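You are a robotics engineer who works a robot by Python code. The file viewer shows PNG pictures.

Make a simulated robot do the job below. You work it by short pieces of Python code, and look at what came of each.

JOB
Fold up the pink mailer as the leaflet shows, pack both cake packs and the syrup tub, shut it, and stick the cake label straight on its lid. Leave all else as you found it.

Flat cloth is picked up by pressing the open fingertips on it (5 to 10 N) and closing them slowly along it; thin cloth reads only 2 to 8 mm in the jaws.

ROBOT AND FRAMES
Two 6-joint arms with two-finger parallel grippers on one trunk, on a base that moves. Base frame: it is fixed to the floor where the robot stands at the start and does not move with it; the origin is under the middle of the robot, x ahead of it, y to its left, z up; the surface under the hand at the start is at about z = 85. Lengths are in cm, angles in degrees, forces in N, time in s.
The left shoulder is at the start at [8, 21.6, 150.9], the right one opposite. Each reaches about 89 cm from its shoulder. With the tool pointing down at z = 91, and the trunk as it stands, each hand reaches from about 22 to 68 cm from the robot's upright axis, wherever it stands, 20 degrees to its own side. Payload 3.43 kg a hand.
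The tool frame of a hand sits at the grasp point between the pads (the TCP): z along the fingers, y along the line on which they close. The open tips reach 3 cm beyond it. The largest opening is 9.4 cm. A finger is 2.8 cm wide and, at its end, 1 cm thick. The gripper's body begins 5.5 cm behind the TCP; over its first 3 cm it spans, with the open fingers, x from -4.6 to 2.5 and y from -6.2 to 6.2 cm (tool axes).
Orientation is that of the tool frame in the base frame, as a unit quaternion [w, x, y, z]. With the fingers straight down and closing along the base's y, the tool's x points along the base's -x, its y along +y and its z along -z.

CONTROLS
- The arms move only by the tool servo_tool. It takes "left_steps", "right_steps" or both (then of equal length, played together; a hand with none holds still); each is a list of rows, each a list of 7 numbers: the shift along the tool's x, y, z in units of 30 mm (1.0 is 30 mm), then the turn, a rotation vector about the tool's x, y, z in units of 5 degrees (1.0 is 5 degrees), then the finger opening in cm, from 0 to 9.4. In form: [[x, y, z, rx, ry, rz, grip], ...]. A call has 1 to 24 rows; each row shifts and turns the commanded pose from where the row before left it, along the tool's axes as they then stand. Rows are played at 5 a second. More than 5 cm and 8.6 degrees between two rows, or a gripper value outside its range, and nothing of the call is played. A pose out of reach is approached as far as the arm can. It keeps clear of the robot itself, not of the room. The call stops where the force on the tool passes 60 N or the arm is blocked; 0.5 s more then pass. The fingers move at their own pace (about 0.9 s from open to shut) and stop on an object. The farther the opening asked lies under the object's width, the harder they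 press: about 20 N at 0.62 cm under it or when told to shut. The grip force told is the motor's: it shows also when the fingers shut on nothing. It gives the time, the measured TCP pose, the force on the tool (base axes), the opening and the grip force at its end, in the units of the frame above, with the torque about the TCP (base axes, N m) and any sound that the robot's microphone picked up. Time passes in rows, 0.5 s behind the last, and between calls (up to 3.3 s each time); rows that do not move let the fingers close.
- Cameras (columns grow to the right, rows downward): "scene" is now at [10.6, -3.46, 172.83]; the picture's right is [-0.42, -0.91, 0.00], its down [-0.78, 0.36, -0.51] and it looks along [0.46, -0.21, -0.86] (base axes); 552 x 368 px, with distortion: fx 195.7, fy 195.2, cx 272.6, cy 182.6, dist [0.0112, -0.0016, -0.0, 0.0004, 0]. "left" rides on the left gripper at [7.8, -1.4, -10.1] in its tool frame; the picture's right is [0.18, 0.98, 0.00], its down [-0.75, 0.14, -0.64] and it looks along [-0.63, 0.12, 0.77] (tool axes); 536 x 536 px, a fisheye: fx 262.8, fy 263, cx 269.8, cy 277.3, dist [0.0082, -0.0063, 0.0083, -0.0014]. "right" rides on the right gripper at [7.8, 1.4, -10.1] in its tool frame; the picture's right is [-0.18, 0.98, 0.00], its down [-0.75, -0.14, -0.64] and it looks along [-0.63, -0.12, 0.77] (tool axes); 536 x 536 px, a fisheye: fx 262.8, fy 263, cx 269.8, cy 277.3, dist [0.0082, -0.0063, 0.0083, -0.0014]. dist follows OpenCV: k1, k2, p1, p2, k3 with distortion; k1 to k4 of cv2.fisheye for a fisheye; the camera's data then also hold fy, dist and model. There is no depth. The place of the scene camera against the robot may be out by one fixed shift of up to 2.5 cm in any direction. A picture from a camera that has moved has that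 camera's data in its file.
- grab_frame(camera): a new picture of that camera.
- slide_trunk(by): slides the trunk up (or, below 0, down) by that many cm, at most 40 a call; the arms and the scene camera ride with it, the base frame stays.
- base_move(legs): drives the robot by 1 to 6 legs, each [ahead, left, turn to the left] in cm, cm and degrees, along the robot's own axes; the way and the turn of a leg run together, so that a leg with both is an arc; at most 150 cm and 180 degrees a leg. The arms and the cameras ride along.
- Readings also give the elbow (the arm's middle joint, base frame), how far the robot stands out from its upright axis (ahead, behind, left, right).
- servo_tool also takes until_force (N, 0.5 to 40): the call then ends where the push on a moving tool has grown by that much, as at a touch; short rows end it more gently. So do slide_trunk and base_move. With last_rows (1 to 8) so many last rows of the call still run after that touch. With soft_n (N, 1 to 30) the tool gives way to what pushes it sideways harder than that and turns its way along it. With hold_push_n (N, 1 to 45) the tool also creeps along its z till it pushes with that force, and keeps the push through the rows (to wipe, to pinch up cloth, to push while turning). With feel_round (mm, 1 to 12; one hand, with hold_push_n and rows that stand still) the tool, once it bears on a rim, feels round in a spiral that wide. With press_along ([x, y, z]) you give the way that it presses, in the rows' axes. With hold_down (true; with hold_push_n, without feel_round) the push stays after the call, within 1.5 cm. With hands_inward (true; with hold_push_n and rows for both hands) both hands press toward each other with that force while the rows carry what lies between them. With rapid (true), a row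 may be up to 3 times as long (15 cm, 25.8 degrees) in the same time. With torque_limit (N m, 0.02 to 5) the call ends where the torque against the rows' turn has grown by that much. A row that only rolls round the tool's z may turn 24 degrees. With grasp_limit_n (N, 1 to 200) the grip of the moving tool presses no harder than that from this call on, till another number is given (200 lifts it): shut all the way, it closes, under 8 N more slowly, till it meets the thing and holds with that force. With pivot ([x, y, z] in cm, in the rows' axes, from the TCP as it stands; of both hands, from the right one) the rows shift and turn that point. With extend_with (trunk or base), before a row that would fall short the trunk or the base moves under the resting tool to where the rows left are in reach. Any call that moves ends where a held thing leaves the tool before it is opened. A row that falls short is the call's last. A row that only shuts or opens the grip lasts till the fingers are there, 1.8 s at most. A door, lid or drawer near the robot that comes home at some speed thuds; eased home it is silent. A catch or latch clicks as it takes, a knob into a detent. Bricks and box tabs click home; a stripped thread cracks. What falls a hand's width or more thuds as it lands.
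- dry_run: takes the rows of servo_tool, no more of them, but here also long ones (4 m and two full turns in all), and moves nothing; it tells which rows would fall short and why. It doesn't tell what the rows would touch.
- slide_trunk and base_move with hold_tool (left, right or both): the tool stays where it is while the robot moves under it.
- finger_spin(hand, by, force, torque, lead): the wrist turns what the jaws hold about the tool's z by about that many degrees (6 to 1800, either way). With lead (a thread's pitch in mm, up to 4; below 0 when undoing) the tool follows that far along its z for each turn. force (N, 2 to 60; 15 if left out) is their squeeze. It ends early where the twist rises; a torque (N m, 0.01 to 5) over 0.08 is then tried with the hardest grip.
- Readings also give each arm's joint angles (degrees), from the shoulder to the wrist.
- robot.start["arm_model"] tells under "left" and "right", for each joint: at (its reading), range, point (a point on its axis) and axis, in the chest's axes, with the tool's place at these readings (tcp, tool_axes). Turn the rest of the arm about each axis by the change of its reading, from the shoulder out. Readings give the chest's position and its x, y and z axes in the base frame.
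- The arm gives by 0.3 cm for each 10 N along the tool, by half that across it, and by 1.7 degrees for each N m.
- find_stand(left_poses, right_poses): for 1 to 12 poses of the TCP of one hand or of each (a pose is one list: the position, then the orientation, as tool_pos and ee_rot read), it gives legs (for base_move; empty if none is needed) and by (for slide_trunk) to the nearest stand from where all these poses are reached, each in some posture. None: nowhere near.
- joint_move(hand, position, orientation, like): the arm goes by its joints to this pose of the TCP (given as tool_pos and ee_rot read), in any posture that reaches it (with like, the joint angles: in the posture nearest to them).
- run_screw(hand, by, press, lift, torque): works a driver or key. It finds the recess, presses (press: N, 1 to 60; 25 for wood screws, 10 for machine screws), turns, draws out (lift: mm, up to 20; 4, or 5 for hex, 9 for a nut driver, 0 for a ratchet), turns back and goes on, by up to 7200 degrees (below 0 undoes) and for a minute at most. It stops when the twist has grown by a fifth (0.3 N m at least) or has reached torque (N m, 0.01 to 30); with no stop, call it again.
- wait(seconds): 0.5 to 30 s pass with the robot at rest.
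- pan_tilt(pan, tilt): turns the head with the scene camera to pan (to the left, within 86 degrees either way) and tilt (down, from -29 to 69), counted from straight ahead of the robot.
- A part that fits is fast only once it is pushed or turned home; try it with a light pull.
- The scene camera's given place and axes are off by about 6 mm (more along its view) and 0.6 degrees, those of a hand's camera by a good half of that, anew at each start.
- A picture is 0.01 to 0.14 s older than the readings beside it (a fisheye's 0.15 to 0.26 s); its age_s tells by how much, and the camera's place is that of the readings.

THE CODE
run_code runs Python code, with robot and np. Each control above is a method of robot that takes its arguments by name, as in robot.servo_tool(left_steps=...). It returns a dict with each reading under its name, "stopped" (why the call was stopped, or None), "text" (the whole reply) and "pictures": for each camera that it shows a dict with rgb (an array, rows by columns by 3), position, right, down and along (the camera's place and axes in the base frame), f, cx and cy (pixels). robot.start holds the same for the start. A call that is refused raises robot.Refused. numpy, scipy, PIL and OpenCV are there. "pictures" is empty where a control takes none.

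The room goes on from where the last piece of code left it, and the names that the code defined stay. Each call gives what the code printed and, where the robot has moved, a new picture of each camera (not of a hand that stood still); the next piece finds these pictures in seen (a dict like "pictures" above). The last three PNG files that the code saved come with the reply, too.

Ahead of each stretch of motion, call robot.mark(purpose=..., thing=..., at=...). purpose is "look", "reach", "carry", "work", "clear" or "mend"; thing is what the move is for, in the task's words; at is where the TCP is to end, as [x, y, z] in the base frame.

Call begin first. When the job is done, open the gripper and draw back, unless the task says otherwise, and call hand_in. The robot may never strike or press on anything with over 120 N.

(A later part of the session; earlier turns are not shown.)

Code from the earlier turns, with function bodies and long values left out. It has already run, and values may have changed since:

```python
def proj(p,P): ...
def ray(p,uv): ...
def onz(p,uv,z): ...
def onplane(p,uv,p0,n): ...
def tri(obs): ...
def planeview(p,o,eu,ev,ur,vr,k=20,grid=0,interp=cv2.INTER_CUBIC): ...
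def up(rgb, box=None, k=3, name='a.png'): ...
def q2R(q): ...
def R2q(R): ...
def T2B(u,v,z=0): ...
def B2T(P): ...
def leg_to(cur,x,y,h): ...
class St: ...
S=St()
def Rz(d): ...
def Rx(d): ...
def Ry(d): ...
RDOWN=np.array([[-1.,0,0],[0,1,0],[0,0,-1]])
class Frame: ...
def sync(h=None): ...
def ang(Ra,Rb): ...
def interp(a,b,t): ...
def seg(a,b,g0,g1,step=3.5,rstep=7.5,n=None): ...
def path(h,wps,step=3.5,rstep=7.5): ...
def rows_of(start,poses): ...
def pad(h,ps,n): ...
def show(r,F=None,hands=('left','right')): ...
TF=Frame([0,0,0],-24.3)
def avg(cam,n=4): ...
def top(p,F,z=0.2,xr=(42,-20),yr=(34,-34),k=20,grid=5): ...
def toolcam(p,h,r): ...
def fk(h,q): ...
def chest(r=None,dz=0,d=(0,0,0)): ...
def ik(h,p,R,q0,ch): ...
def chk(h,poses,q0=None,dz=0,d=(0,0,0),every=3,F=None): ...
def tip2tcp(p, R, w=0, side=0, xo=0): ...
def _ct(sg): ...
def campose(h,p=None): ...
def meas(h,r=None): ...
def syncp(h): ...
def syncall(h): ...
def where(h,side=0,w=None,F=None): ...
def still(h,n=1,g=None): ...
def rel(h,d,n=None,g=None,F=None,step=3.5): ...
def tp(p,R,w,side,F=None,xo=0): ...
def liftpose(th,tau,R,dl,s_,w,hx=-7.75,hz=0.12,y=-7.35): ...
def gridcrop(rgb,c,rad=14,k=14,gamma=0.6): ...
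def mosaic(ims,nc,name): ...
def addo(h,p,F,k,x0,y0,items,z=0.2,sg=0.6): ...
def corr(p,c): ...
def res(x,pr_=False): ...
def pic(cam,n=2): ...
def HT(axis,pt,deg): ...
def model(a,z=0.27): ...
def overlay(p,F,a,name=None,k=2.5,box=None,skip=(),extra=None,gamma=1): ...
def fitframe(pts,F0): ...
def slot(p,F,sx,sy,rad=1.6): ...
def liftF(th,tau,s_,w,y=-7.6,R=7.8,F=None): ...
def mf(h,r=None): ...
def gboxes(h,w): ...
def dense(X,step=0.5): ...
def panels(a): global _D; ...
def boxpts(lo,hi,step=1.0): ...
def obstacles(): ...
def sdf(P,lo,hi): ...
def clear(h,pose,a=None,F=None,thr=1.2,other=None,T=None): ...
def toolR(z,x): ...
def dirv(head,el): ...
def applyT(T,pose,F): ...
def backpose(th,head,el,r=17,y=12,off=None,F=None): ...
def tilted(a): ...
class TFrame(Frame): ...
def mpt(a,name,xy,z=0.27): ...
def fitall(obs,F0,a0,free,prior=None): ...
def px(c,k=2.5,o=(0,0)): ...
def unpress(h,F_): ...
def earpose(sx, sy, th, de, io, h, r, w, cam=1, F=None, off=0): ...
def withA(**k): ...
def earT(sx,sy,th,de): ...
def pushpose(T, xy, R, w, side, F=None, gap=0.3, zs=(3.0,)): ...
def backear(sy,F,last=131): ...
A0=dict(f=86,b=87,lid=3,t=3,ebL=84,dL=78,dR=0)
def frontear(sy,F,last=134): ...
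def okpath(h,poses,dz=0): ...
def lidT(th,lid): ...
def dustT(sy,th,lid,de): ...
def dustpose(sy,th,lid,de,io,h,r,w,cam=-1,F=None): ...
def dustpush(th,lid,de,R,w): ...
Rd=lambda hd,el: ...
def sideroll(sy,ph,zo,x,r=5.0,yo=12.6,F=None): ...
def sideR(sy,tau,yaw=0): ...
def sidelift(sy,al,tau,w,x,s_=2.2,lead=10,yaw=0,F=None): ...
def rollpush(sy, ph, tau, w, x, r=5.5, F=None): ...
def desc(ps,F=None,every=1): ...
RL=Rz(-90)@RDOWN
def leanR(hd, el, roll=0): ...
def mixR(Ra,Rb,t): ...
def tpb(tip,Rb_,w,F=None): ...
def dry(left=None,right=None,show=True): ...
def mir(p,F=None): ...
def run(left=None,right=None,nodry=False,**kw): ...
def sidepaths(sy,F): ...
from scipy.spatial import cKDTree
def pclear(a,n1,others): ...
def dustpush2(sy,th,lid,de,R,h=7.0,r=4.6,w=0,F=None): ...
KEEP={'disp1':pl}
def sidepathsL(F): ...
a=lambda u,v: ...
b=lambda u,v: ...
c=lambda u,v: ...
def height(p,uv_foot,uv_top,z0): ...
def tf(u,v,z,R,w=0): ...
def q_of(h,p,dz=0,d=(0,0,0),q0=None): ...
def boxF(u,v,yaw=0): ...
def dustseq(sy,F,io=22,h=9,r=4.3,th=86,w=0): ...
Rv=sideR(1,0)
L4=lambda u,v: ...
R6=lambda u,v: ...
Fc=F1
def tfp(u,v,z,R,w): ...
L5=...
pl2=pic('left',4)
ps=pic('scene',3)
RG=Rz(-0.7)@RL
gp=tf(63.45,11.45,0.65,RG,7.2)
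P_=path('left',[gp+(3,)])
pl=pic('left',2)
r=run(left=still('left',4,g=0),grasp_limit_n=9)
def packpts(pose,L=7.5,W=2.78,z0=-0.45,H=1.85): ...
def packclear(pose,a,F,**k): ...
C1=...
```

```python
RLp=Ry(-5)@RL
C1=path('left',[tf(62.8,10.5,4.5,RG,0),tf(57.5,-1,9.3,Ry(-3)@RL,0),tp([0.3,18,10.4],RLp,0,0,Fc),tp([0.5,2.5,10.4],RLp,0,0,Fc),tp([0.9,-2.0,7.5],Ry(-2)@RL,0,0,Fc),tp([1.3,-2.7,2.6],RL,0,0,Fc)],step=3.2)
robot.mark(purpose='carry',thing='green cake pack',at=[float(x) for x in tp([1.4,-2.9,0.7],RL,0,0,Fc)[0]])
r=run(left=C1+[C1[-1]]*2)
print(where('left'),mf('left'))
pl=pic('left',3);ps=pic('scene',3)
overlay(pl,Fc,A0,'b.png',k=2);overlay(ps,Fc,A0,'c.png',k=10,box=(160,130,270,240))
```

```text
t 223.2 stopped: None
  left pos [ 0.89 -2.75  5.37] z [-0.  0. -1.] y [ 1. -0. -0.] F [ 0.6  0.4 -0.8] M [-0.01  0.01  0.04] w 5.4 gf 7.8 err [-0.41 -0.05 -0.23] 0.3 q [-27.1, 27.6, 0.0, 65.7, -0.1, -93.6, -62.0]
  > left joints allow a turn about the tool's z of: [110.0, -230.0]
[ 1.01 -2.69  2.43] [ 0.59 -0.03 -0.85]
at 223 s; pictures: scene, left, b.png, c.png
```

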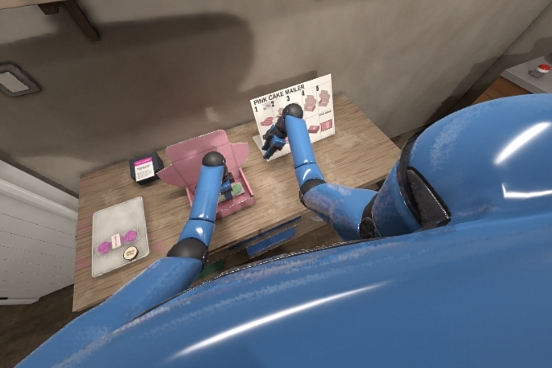

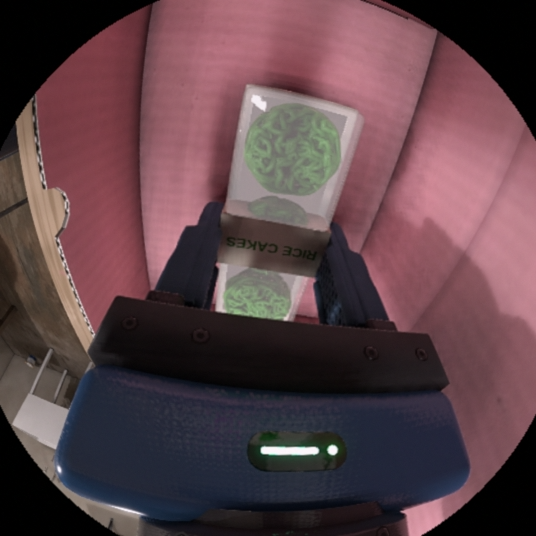

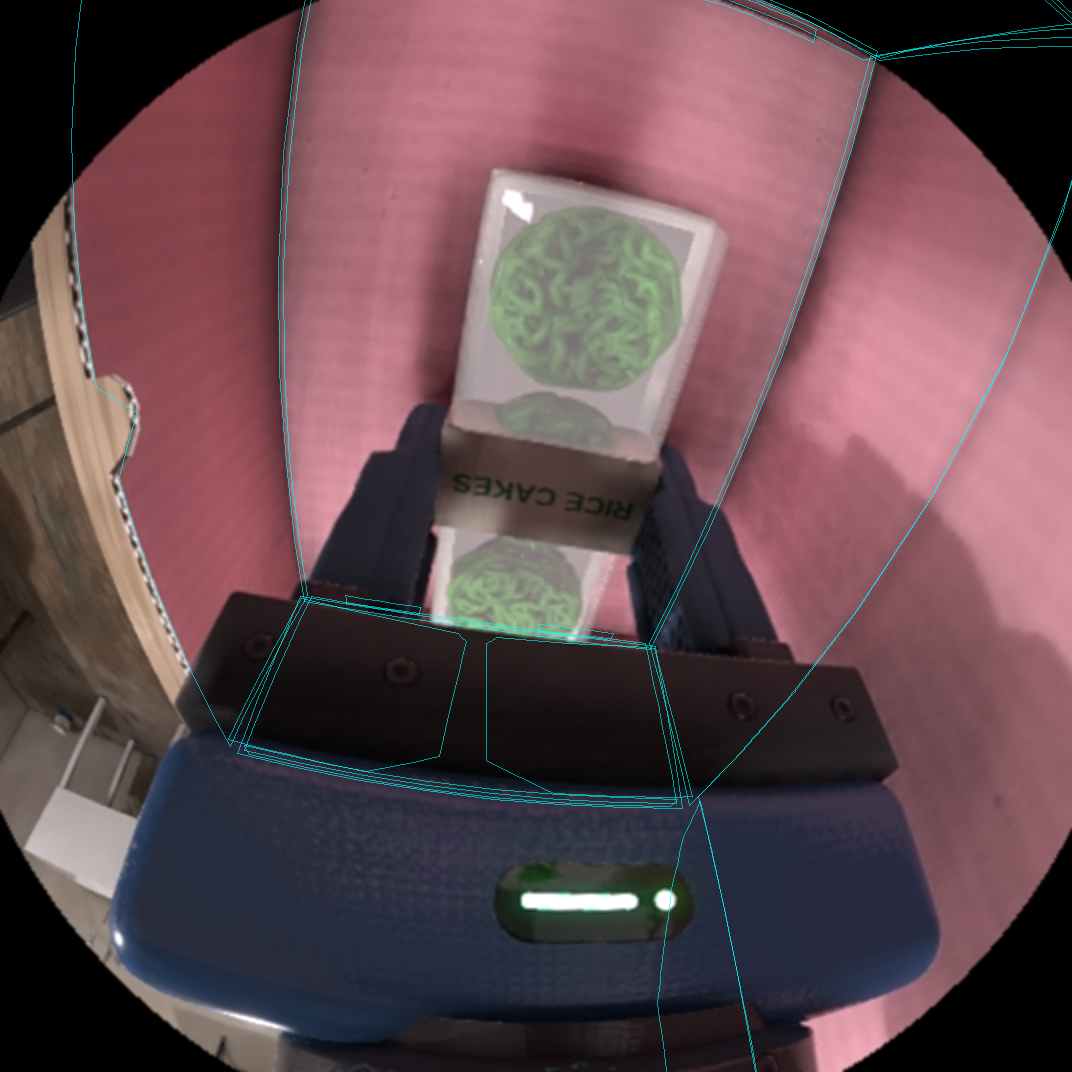

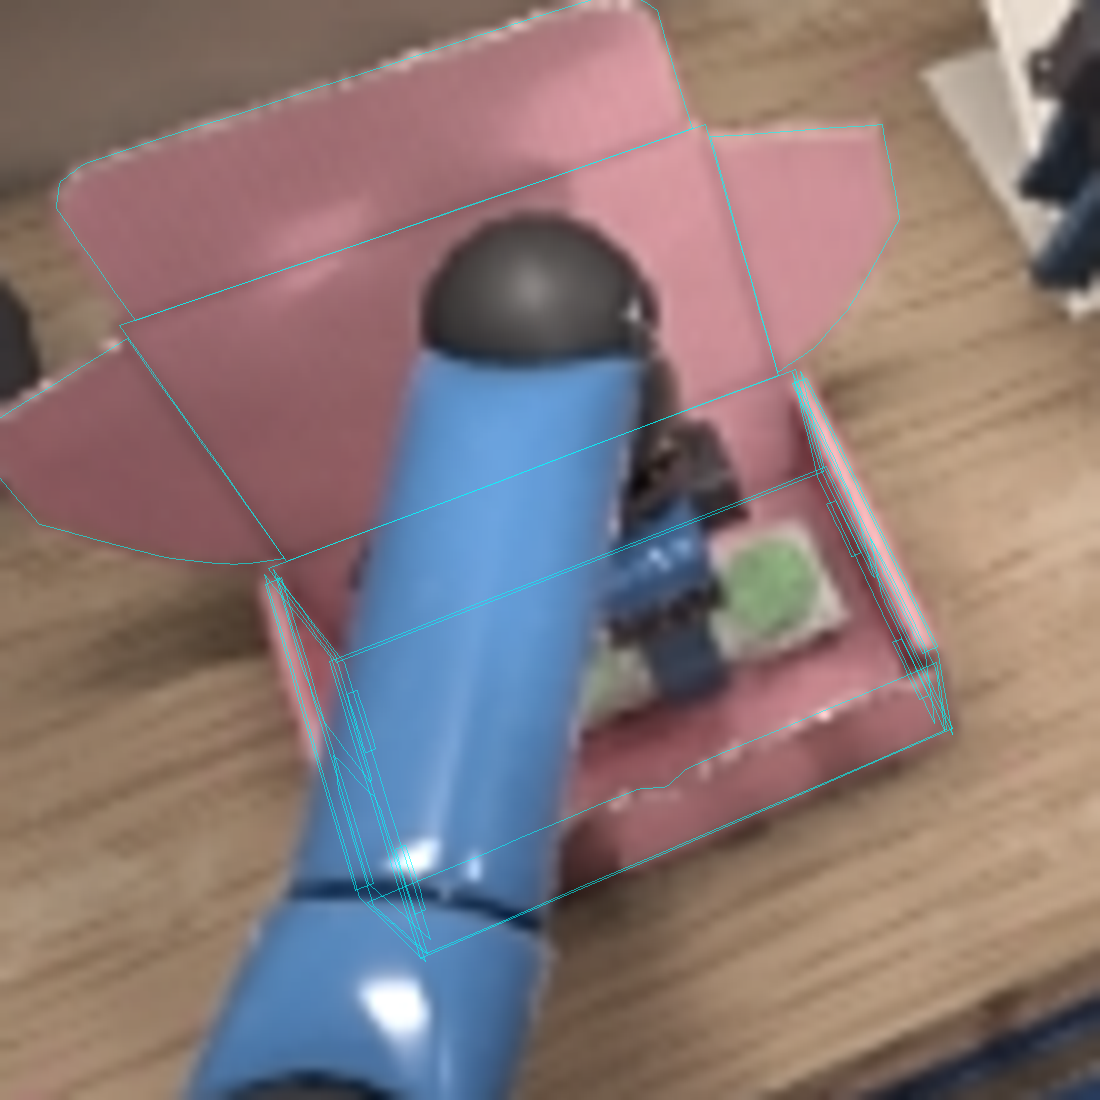

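```python
syncp('left')
def nud(t,xf,w,y=-3.0,z=0.9): return tp([xf,y,z],Ry(-t)@RL,w,-1,Fc)
NU=[nud(3,-1.4,6.1,z=0.8),nud(8,-0.6,6.2,z=0.8),nud(14,0.3,6.1,z=0.85),nud(21,1.15,5.7)]
for p in NU: print(clear('left',p,A0,Fc,1.0))
q=chk('left',NU);t=dry(left=NU)
P_=path('left',[tp([1.45,-3.0,1.2],RL,0,0,Fc)+(2,),tp([1.45,-3.0,0.45],RL,0,0,Fc)+(3,)])
r=run(left=P_,until_force=2.5)
print(where('left'),mf('left'))
```

```text
['table:f- 0.8', 'base:f- 0.5', 'lid:body 0.8']
['table:f- 0.7', 'base:f- 0.4', 'lid:body 0.8']
['table:f- 0.6', 'base:f- 0.3', 'b:f+ 0.6']
['table:f- 0.5', 'base:f- 0.2', 'b:f+ 0.5']
0 [-28.  27.  64.  -1. -88. -61.] e0.00 mg27 dq5 elb [-28.  12.  28.] wr [ 0. -3. 24.] 
3 [-31.  19.  76. -11. -77. -58.] e0.00 mg38 dq5 elb [-32.  14.  25.] wr [-5. -3. 24.] 
every row is in reach
t 224.7 stopped: None
  left pos [ 1.64 -2.91  3.51] z [-0.  0. -1.] y [ 1. -0. -0.] F [ 0.1  0.3 -0.6] M [-0.03 -0.   -0.03] w 5.4 gf 8.1 err [0.19 0.09 0.06] 0.3 q [-27.0, 29.2, 0.0, 59.5, -0.1, -89.1, -62.1]
  > left joints allow a turn about the tool's z of: [110.0, -230.0]
[ 1.51 -2.89  0.39] [ 0.1   0.26 -0.6 ]
at 225 s; pictures: scene, left
```

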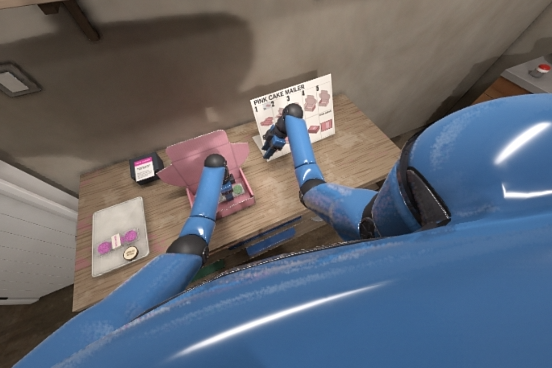

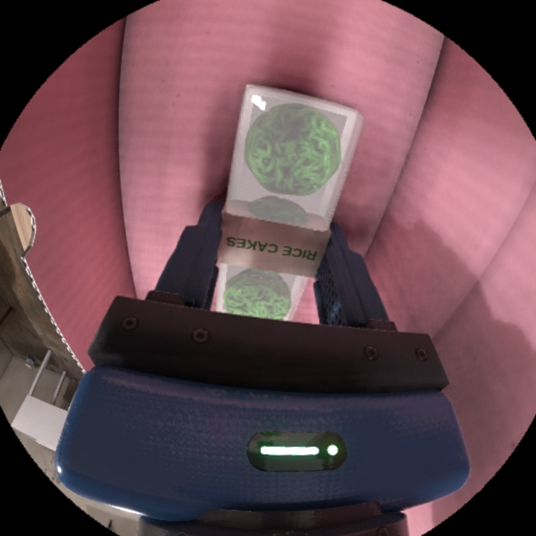

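```python
r=run(left=rel('left',[0,0,-0.45],n=3),until_force=2.0)
print(where('left'),mf('left'))
```

```text
t 225.8 stopped: stopped in row 3 (left hand): the force on the tool changed by as much as was asked; the commanded pose now lies on the row's line, as far along as the tool got
  left pos [ 1.7  -2.93  3.47] z [-0.  0. -1.] y [ 1. -0. -0.] F [0.3 0.  0.2] M [-0.01 -0.02  0.01] w 5.4 gf 7.7 err [0.25 0.07 0.47] 0.2 q [-27.0, 29.3, 0.0, 59.3, -0.1, -88.9, -62.1]
  > left joints allow a turn about the tool's z of: [110.0, -230.0]
  > stopped in row 3 (left hand): the force on the tool changed by as much as was asked; the commanded pose now lies on the row's line, as far along as the tool got
[ 1.57 -2.91  0.35] [0.31 0.03 0.2 ]
at 226 s; pictures: scene
```

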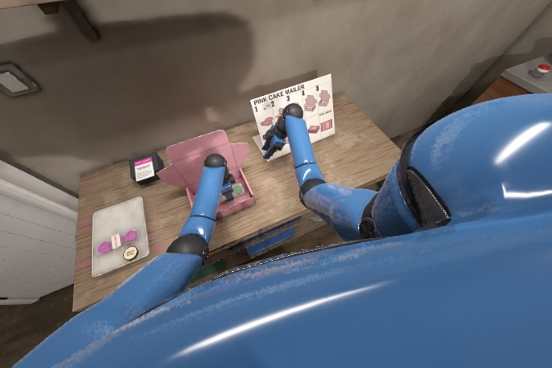

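```python
syncp('left')
NU=[nud(3,-1.35,6.1,z=0.85),nud(8,-0.6,6.2,z=0.85),nud(14,0.3,6.1,z=0.9),nud(21,1.1,5.7,z=0.95)]
P_=still('left',2,g=6.1)+path('left',[p+(2,) for p in NU])
robot.mark(purpose='carry',thing='green cake pack (nudge to the back of the box)',at=[float(x) for x in NU[-1][0]])
r=run(left=P_+[P_[-1]],grasp_limit_n=9)
print(where('left',-1),mf('left'))
pl=pic('left',3);ps=pic('scene',3)
overlay(pl,Fc,A0,'b.png',k=2)
planeview(pl,Fc.P([0,0,2.1]),Fc.R[:,1],Fc.R[:,0],(13,-13),(9,-9),k=40,grid=1).save('a.png')
```

```text
t 228.8 stopped: None
  left pos [ 2.65 -2.91  4.87] z [ 0.35  0.   -0.94] y [ 0.94 -0.    0.35] F [-0.9  0.6  0.1] M [0.   0.   0.01] w 5.72 gf 0.0 err [-0.03  0.09  0.1 ] 0.5 q [-30.6, 18.9, 0.0, 75.8, -11.1, -77.2, -57.7]
  > left joints allow a turn about the tool's z of: [110.0, -230.0]
[ 1.13 -2.99  0.96] [-0.91  0.59  0.1 ]
at 229 s; pictures: scene, left, b.png, a.png
```

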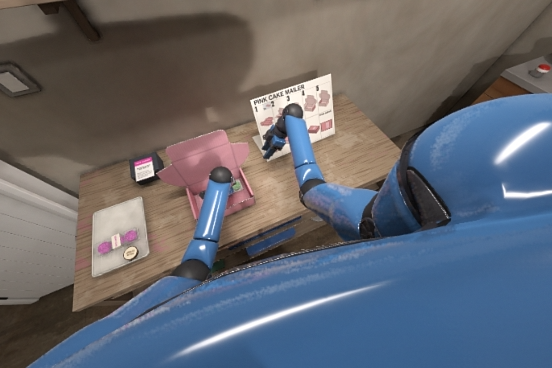

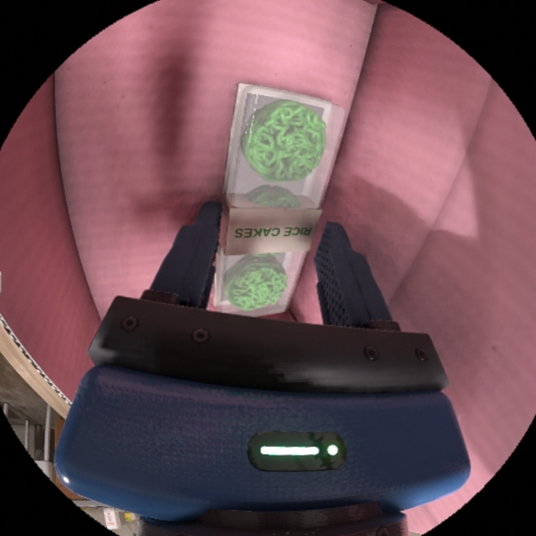

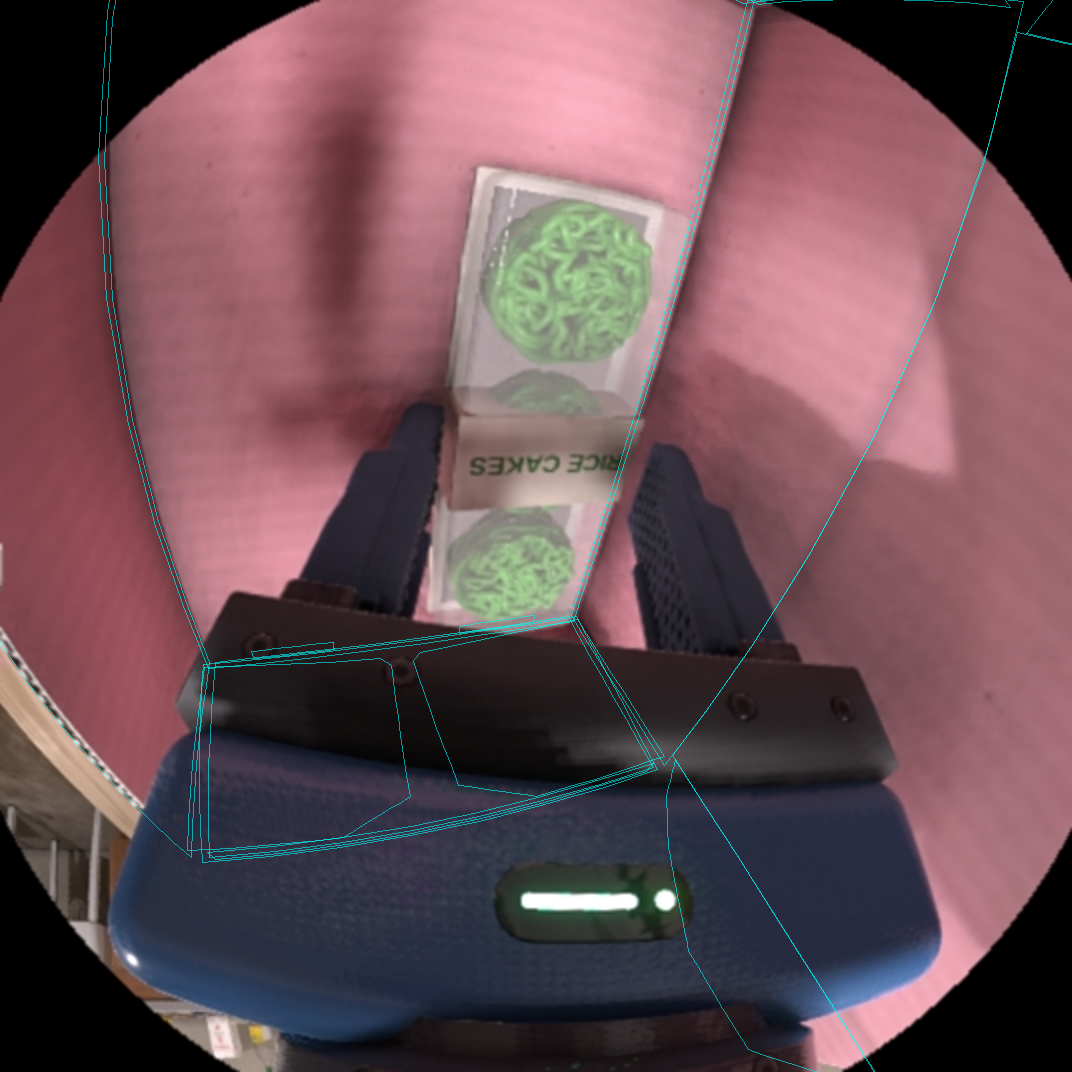

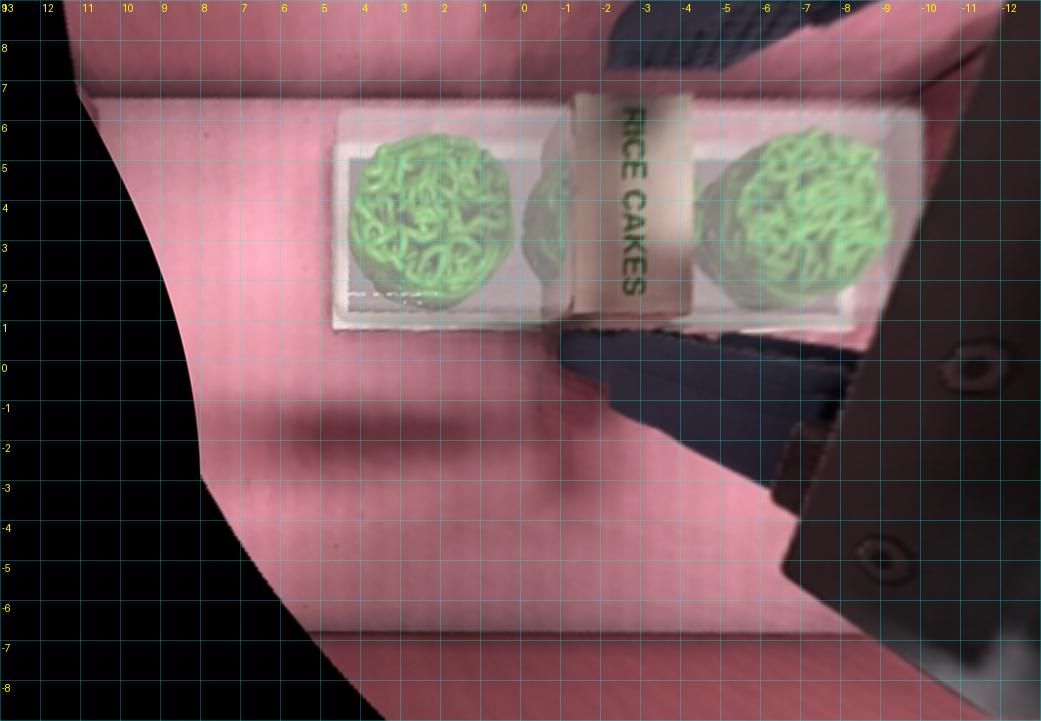

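```python
RP=Rz(3.3)@RL
G2=path('left',[tp([2.2,-2.2,5.5],Ry(-18)@RL,6,0,Fc),tp([0.6,4,10],Ry(-10)@RL,6.5,0,Fc),tp([0,17,10],Ry(-7)@RL,7.2,0,Fc),tf(54.3,4,7.5,Ry(-3)@RP,7.2),tf(54.35,10.5,4,RP,7.2),tf(54.38,10.72,0.7,RP,7.2)+(2,)],step=3.6)
for i,p in enumerate(G2): 
    c_=[x for x in clear('left',p,A0,Fc,1.3) if not x.startswith(('packs','tray'))]
    if c_: print(i,Fc.inv(p[0]+3*p[1][:,2]).round(1),c_)
robot.mark(purpose='reach',thing='purple cake pack',at=[float(x) for x in G2[-1][0]])
r=run(left=G2[:-2]+[G2[-3]])
print(where('left',F=TF))
pl=pic('left',2);planeview(pl,TF.P([0,0,87.1]),TF.R[:,1],TF.R[:,0],(22,-1),(64,42),k=40,grid=1).save('a.png');KEEP['purple1']=pl
```

```text
0 [ 3.  -2.6  3.7] ['b:f+ 1.2']
6 [ 0.3 10.5 10. ] ['oL:f- 1.2', 'rL:f- 1.1', 'iL:f- 1.1']
7 [ 0.2 13.7 10. ] ['oL:f- 1.2', 'rL:f- 1.2']
19 [-0.1 43.5  0.7] ['table:f+ 0.7']
t 233.0 stopped: None
  left pos [ 0.19 43.22  7.16] z [-0.01  0.   -1.  ] y [ 1.    0.04 -0.  ] F [-0.1  0.5  0.5] M [ 0.    0.   -0.03] w 7.2 gf 0.2 err [ 0.31 -0.02  0.16] 0.3 q [26.5, 23.5, 0.0, 75.3, -0.3, -99.0, -113.2]
  > left joints allow a turn about the tool's z of: [50.0, -280.0]
[54.51 10.47 89.15]
at 233 s; pictures: scene, left, a.png
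```

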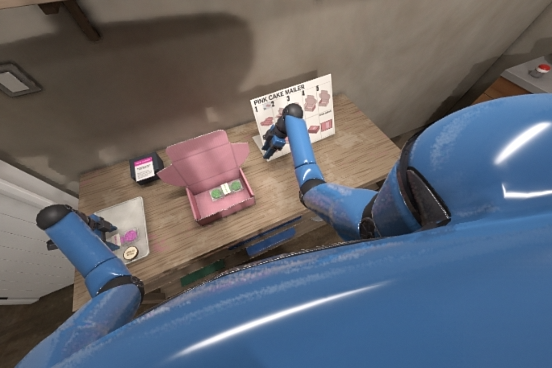

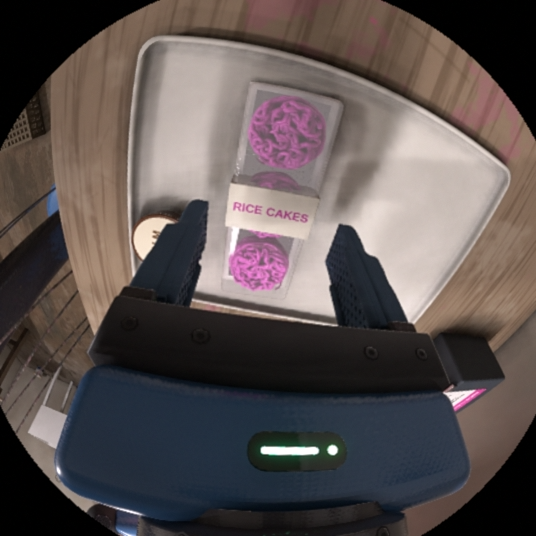

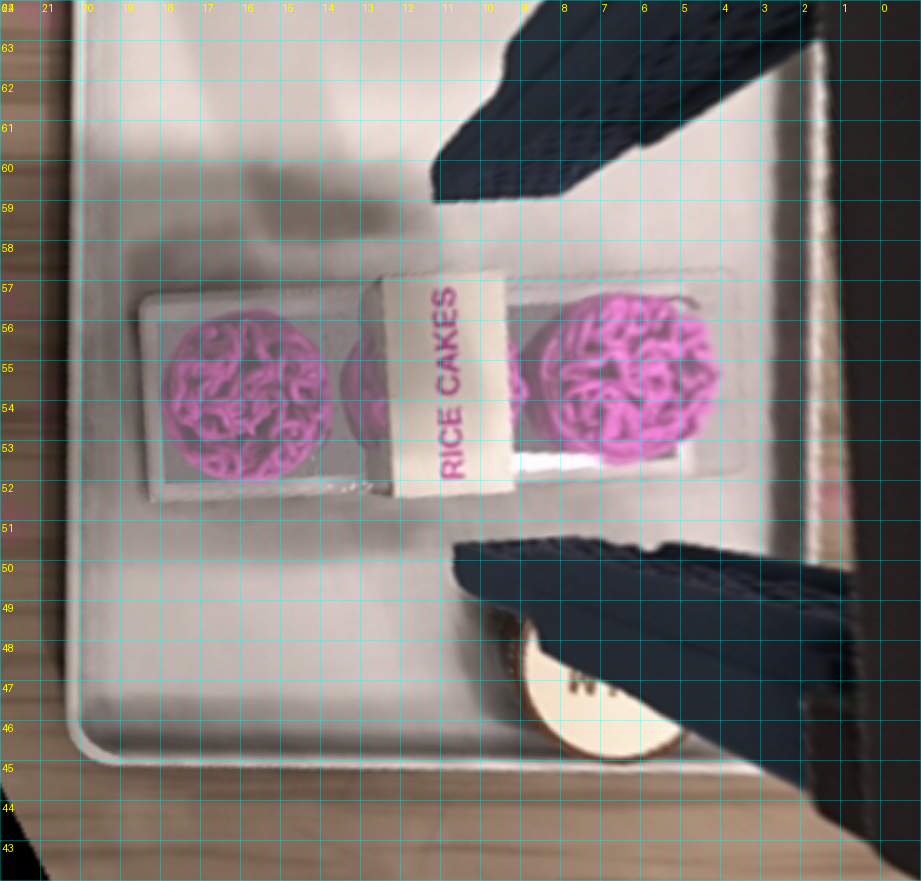

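```python
syncp('left')
P_=path('left',[tf(54.4,10.85,0.68,RP,7.0)+(2,)])
r=run(left=P_+[P_[-1]],quiet=True)
print(where('left',F=TF),mf('left'))
r=run(left=still('left',4,g=0),grasp_limit_n=9)
if 5.1<r['left_width']<5.8:
    C2=path('left',[tf(54.2,9.8,4.5,Ry(-1)@RP,0),tf(53.8,-1,9.4,Ry(-5)@RL,0),tp([-1.5,18,10.4],Ry(-7)@RL,0,0,Fc),tp([-1.7,2.5,10.4],Ry(-6)@RL,0,0,Fc),tp([-2.2,-2.0,7.5],Ry(-2)@RL,0,0,Fc),tp([-2.85,-2.8,3.2],RL,0,0,Fc)],step=3.2)
    for i,p in enumerate(C2):
        c_=[x for x in clear('left',(p[0],p[1],5.4),A0,Fc,1.0) if not x.startswith(('packs','tray'))]+packclear(p,A0,Fc,z0=-0.2)
        if c_: print(i,c_)
    robot.mark(purpose='carry',thing='purple cake pack',at=[float(x) for x in tp([-3.1,-2.85,0.6],RL,0,0,Fc)[0]])
    r=run(left=C2+[C2[-1]]*2)
    print(where('left'),mf('left'))
    pl=pic('left',3);overlay(pl,Fc,A0,'b.png',k=2)
```

```text
[54.29 10.92 85.68] [-0.29 -1.33 -0.4 ]
t 236.1 stopped: None
  left pos [-0.13 43.71  3.82] z [-0.01  0.   -1.  ] y [ 1.    0.04 -0.01] F [-0.1 -0.4 -0.1] M [0.   0.02 0.01] w 5.35 gf 7.3 err [-0.07  0.12  0.14] 0.5 q [27.0, 23.9, 0.0, 68.6, -0.3, -92.8, -113.7]
  > left joints allow a turn about the tool's z of: [50.0, -280.0]
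19 ['iR 1.0']
t 240.7 stopped: None
  left pos [-3.32 -2.84  5.96] z [-0.01  0.   -1.  ] y [ 1.   -0.   -0.01] F [-0.6 -0.3 -0.4] M [-0.01  0.01 -0.03] w 5.35 gf 7.7 err [-0.47 -0.04 -0.24] 0.5 q [-29.5, 21.0, 0.0, 77.2, 0.1, -98.6, -59.7]
  > left joints allow a turn about the tool's z of: [110.0, -230.0]
[-3.1  -2.88  3.2 ] [-0.01 -0.17 -1.16]
at 241 s; pictures: scene, left, b.png
```

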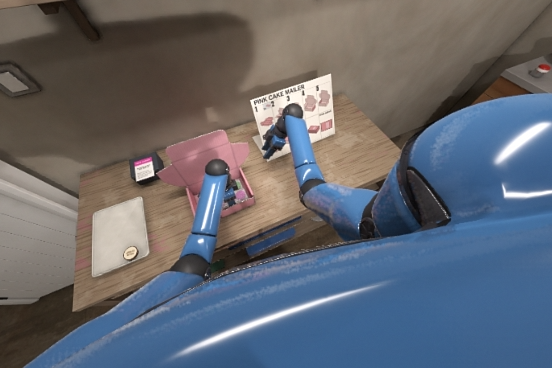

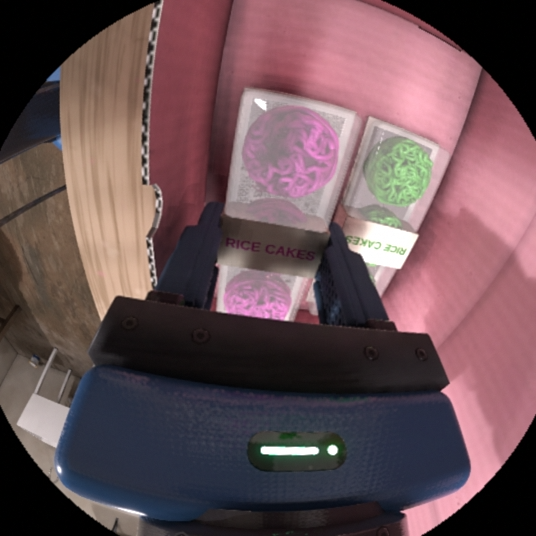

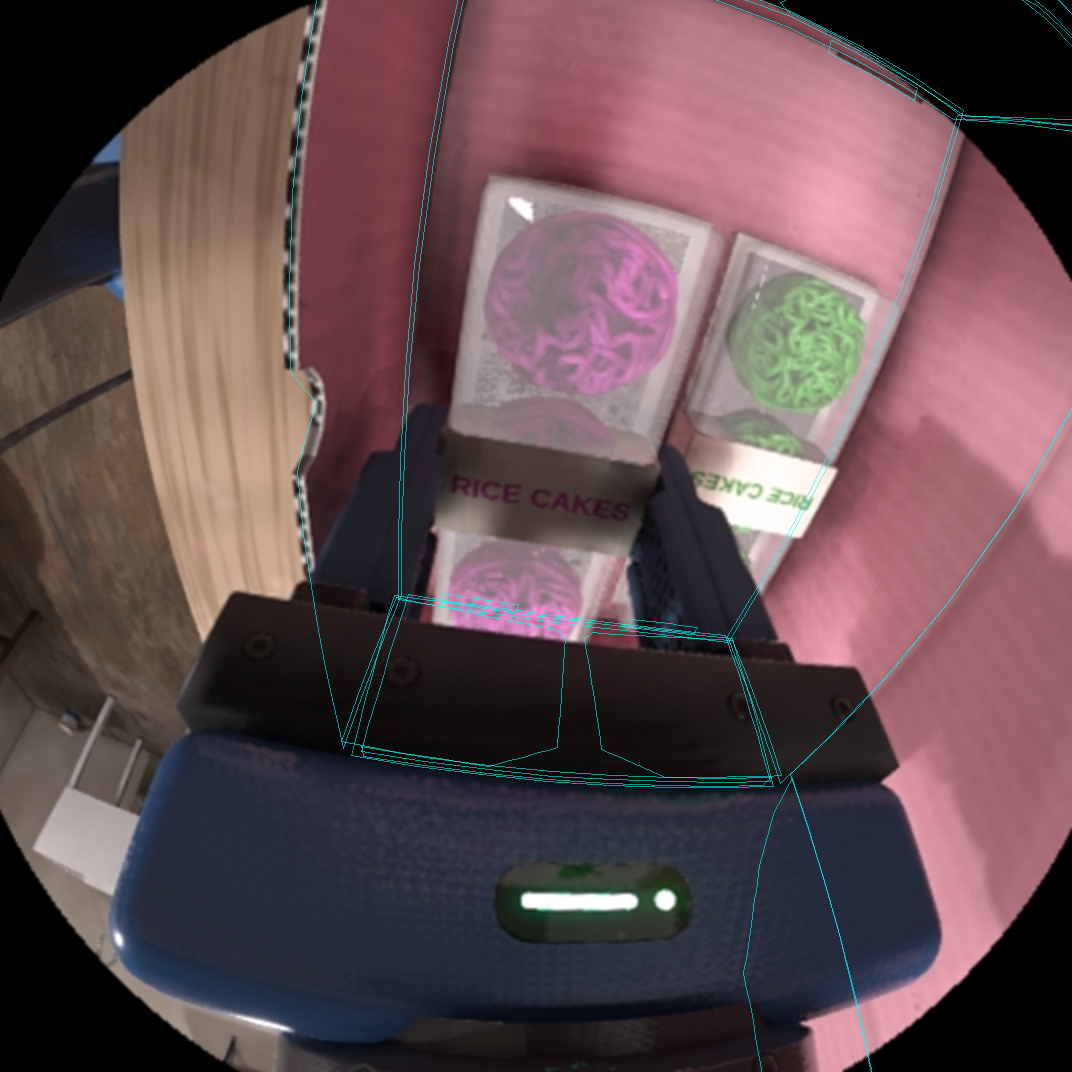

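```python
syncp('left')
P_=path('left',[tp([-3.1,-2.85,1.3],RL,0,0,Fc)+(2,),tp([-3.1,-2.85,0.25],RL,0,0,Fc)+(5,)])
r=run(left=P_,until_force=2.2)
print(where('left'),mf('left'))
pl=pic('left',2);overlay(pl,Fc,A0,'b.png',k=2)
```

```text
t 243.0 stopped: stopped in row 7 (left hand): the force on the tool changed by as much as was asked; the commanded pose now lies on the row's line, as far along as the tool got
  left pos [-3.11 -2.76  3.48] z [-0.01  0.   -1.  ] y [ 1.   -0.   -0.01] F [-0.1 -0.5  0.9] M [0.03 0.05 0.01] w 5.35 gf 7.3 err [-0.01  0.09  0.23] 0.5 q [-29.4, 21.1, 0.0, 72.5, 0.0, -94.0, -59.8]
  > left joints allow a turn about the tool's z of: [110.0, -230.0]
  > stopped in row 7 (left hand): the force on the tool changed by as much as was asked; the commanded pose now lies on the row's line, as far along as the tool got
[-3.1  -2.75  0.38] [-0.12 -0.49  0.9 ]
at 243 s; pictures: scene, left, b.png
```

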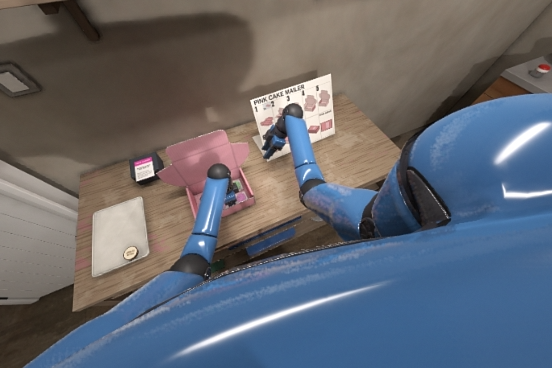

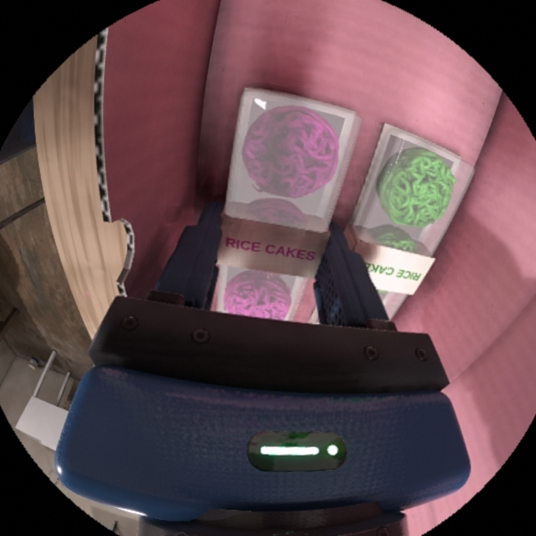

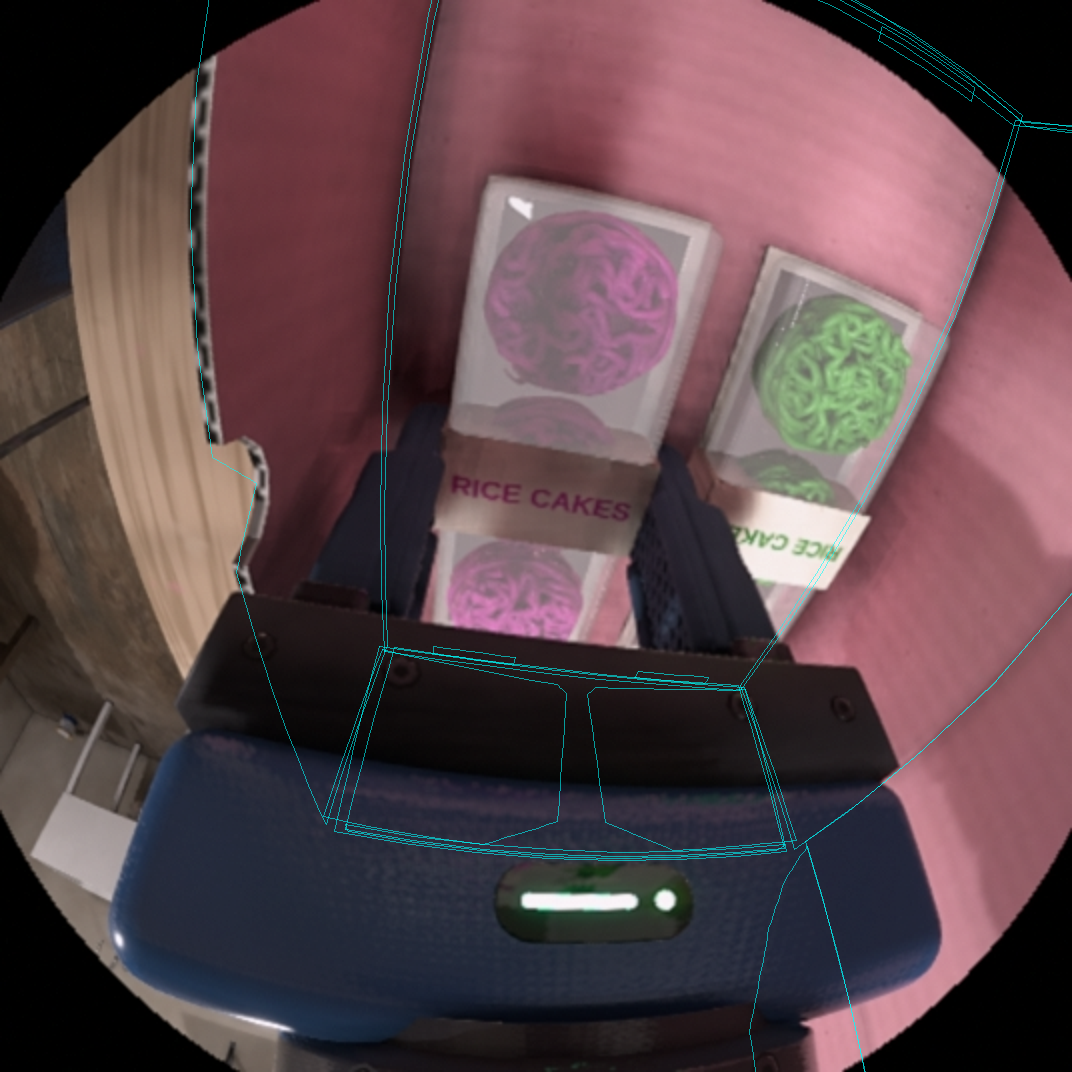

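```python
syncp('left')
RT=Rz(-8)@RDOWN
out=still('left',2,g=5.9)+path('left',[tp([-3.1,-2.75,3.0],RL,5.9,0,Fc)+(2,)])
S_=dict(S.cmd);S.cmd['left']=out[-1][:2]
G3=path('left',[tp([-2,0.5,8],Ry(-4)@RL,6.2,0,Fc),tp([-2,7,10.3],Ry(-7)@Rz(8)@RL,6.6,0,Fc),tp([-3,18,10],Ry(-8)@Rz(32)@RL,6.8,0,Fc),tf(48.5,2,7,Ry(-4)@Rz(70)@RL,6.8),tf(47.5,6.3,4,RT,6.8)],step=3.6,rstep=8)
S.cmd.update(S_)
for i,p in enumerate(out+G3): 
    c_=[x for x in clear('left',p,A0,Fc,1.0) if not x.startswith(('packs','tray','table','base'))]
    if c_: print(i,Fc.inv(p[0]+3*p[1][:,2]).round(1),c_)
q=chk('left',out+G3,every=4)
robot.mark(purpose='clear',thing='purple cake pack',at=[float(x) for x in out[-1][0]])
t=dry(left=out+G3)
r=run(left=out,quiet=True)
robot.mark(purpose='reach',thing='syrup tub',at=[float(x) for x in tf(47.5,6.4,0.6,RT)[0]])
r=run(left=G3+[G3[-1]])
print(where('left',F=TF))
pl=pic('left',3);KEEP['tub1']=pl
planeview(pl,TF.P([0,0,86.9]),TF.R[:,1],TF.R[:,0],(14,-2),(55,41),k=60,grid=1).save('a.png')
ps=pic('scene',3);overlay(ps,Fc,A0,'c.png',k=10,box=(160,130,270,240))
```

```text
0 [-3.1 -2.8  0.4] ['f:f-u 0.3', 'f:body 0.8']
1 [-3.1 -2.8  0.4] ['f:f-u 0.3', 'f:body 0.8']
2 [-3.1 -2.8  1.7] ['f:f-u 0.4']
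3 [-3.1 -2.8  3. ] ['f:f-u 0.5']
4 [-2.5 -1.1  5.5] ['f:f-u 1.0']
0 [-29.  21.  72.   0. -93. -60.] e0.00 mg22 dq1 elb [-31.  13.  26.] wr [-3. -3. 24.] 
4 [ -28.   19.   84.   -1. -102.  -61.] e0.00 mg13 dq7 elb [-31.  14.  25.] wr [-3. -1. 29.] 
8 [ -16.   12.  103.   -2. -108.  -60.] e0.00 mg7 dq3 elb [-34.  18.  23.] wr [-5. 10. 34.] 
12 [   0.    7.  108.   -0. -108.  -50.] e0.00 mg7 dq5 elb [-37.  22.  23.] wr [-7. 21. 33.] 
16 [  20.    8.  103.    1. -107.  -40.] e0.00 mg8 dq5 elb [-37.  24.  23.] wr [-8. 35. 30.] 
18 [  26.   10.   94.   -0. -104.  -34.] e0.00 mg11 dq5 elb [-36.  26.  23.] wr [-7. 39. 27.] 
every row is in reach
t 248.0 stopped: None
  left pos [-7.05 38.91  7.19] z [-0.01  0.   -1.  ] y [0.15 0.99 0.  ] F [ 0.1 -0.5  0.3] M [ 0.   -0.01  0.01] w 6.82 gf 0.2 err [-0.03 -0.22  0.19] 0.4 q [25.5, 10.0, 0.0, 94.7, -0.3, -104.9, -33.5]
  > left joints allow a turn about the tool's z of: [130.0, -200.0]
[47.49  6.25 89.11]
at 248 s; pictures: scene, left, a.png, c.png
```

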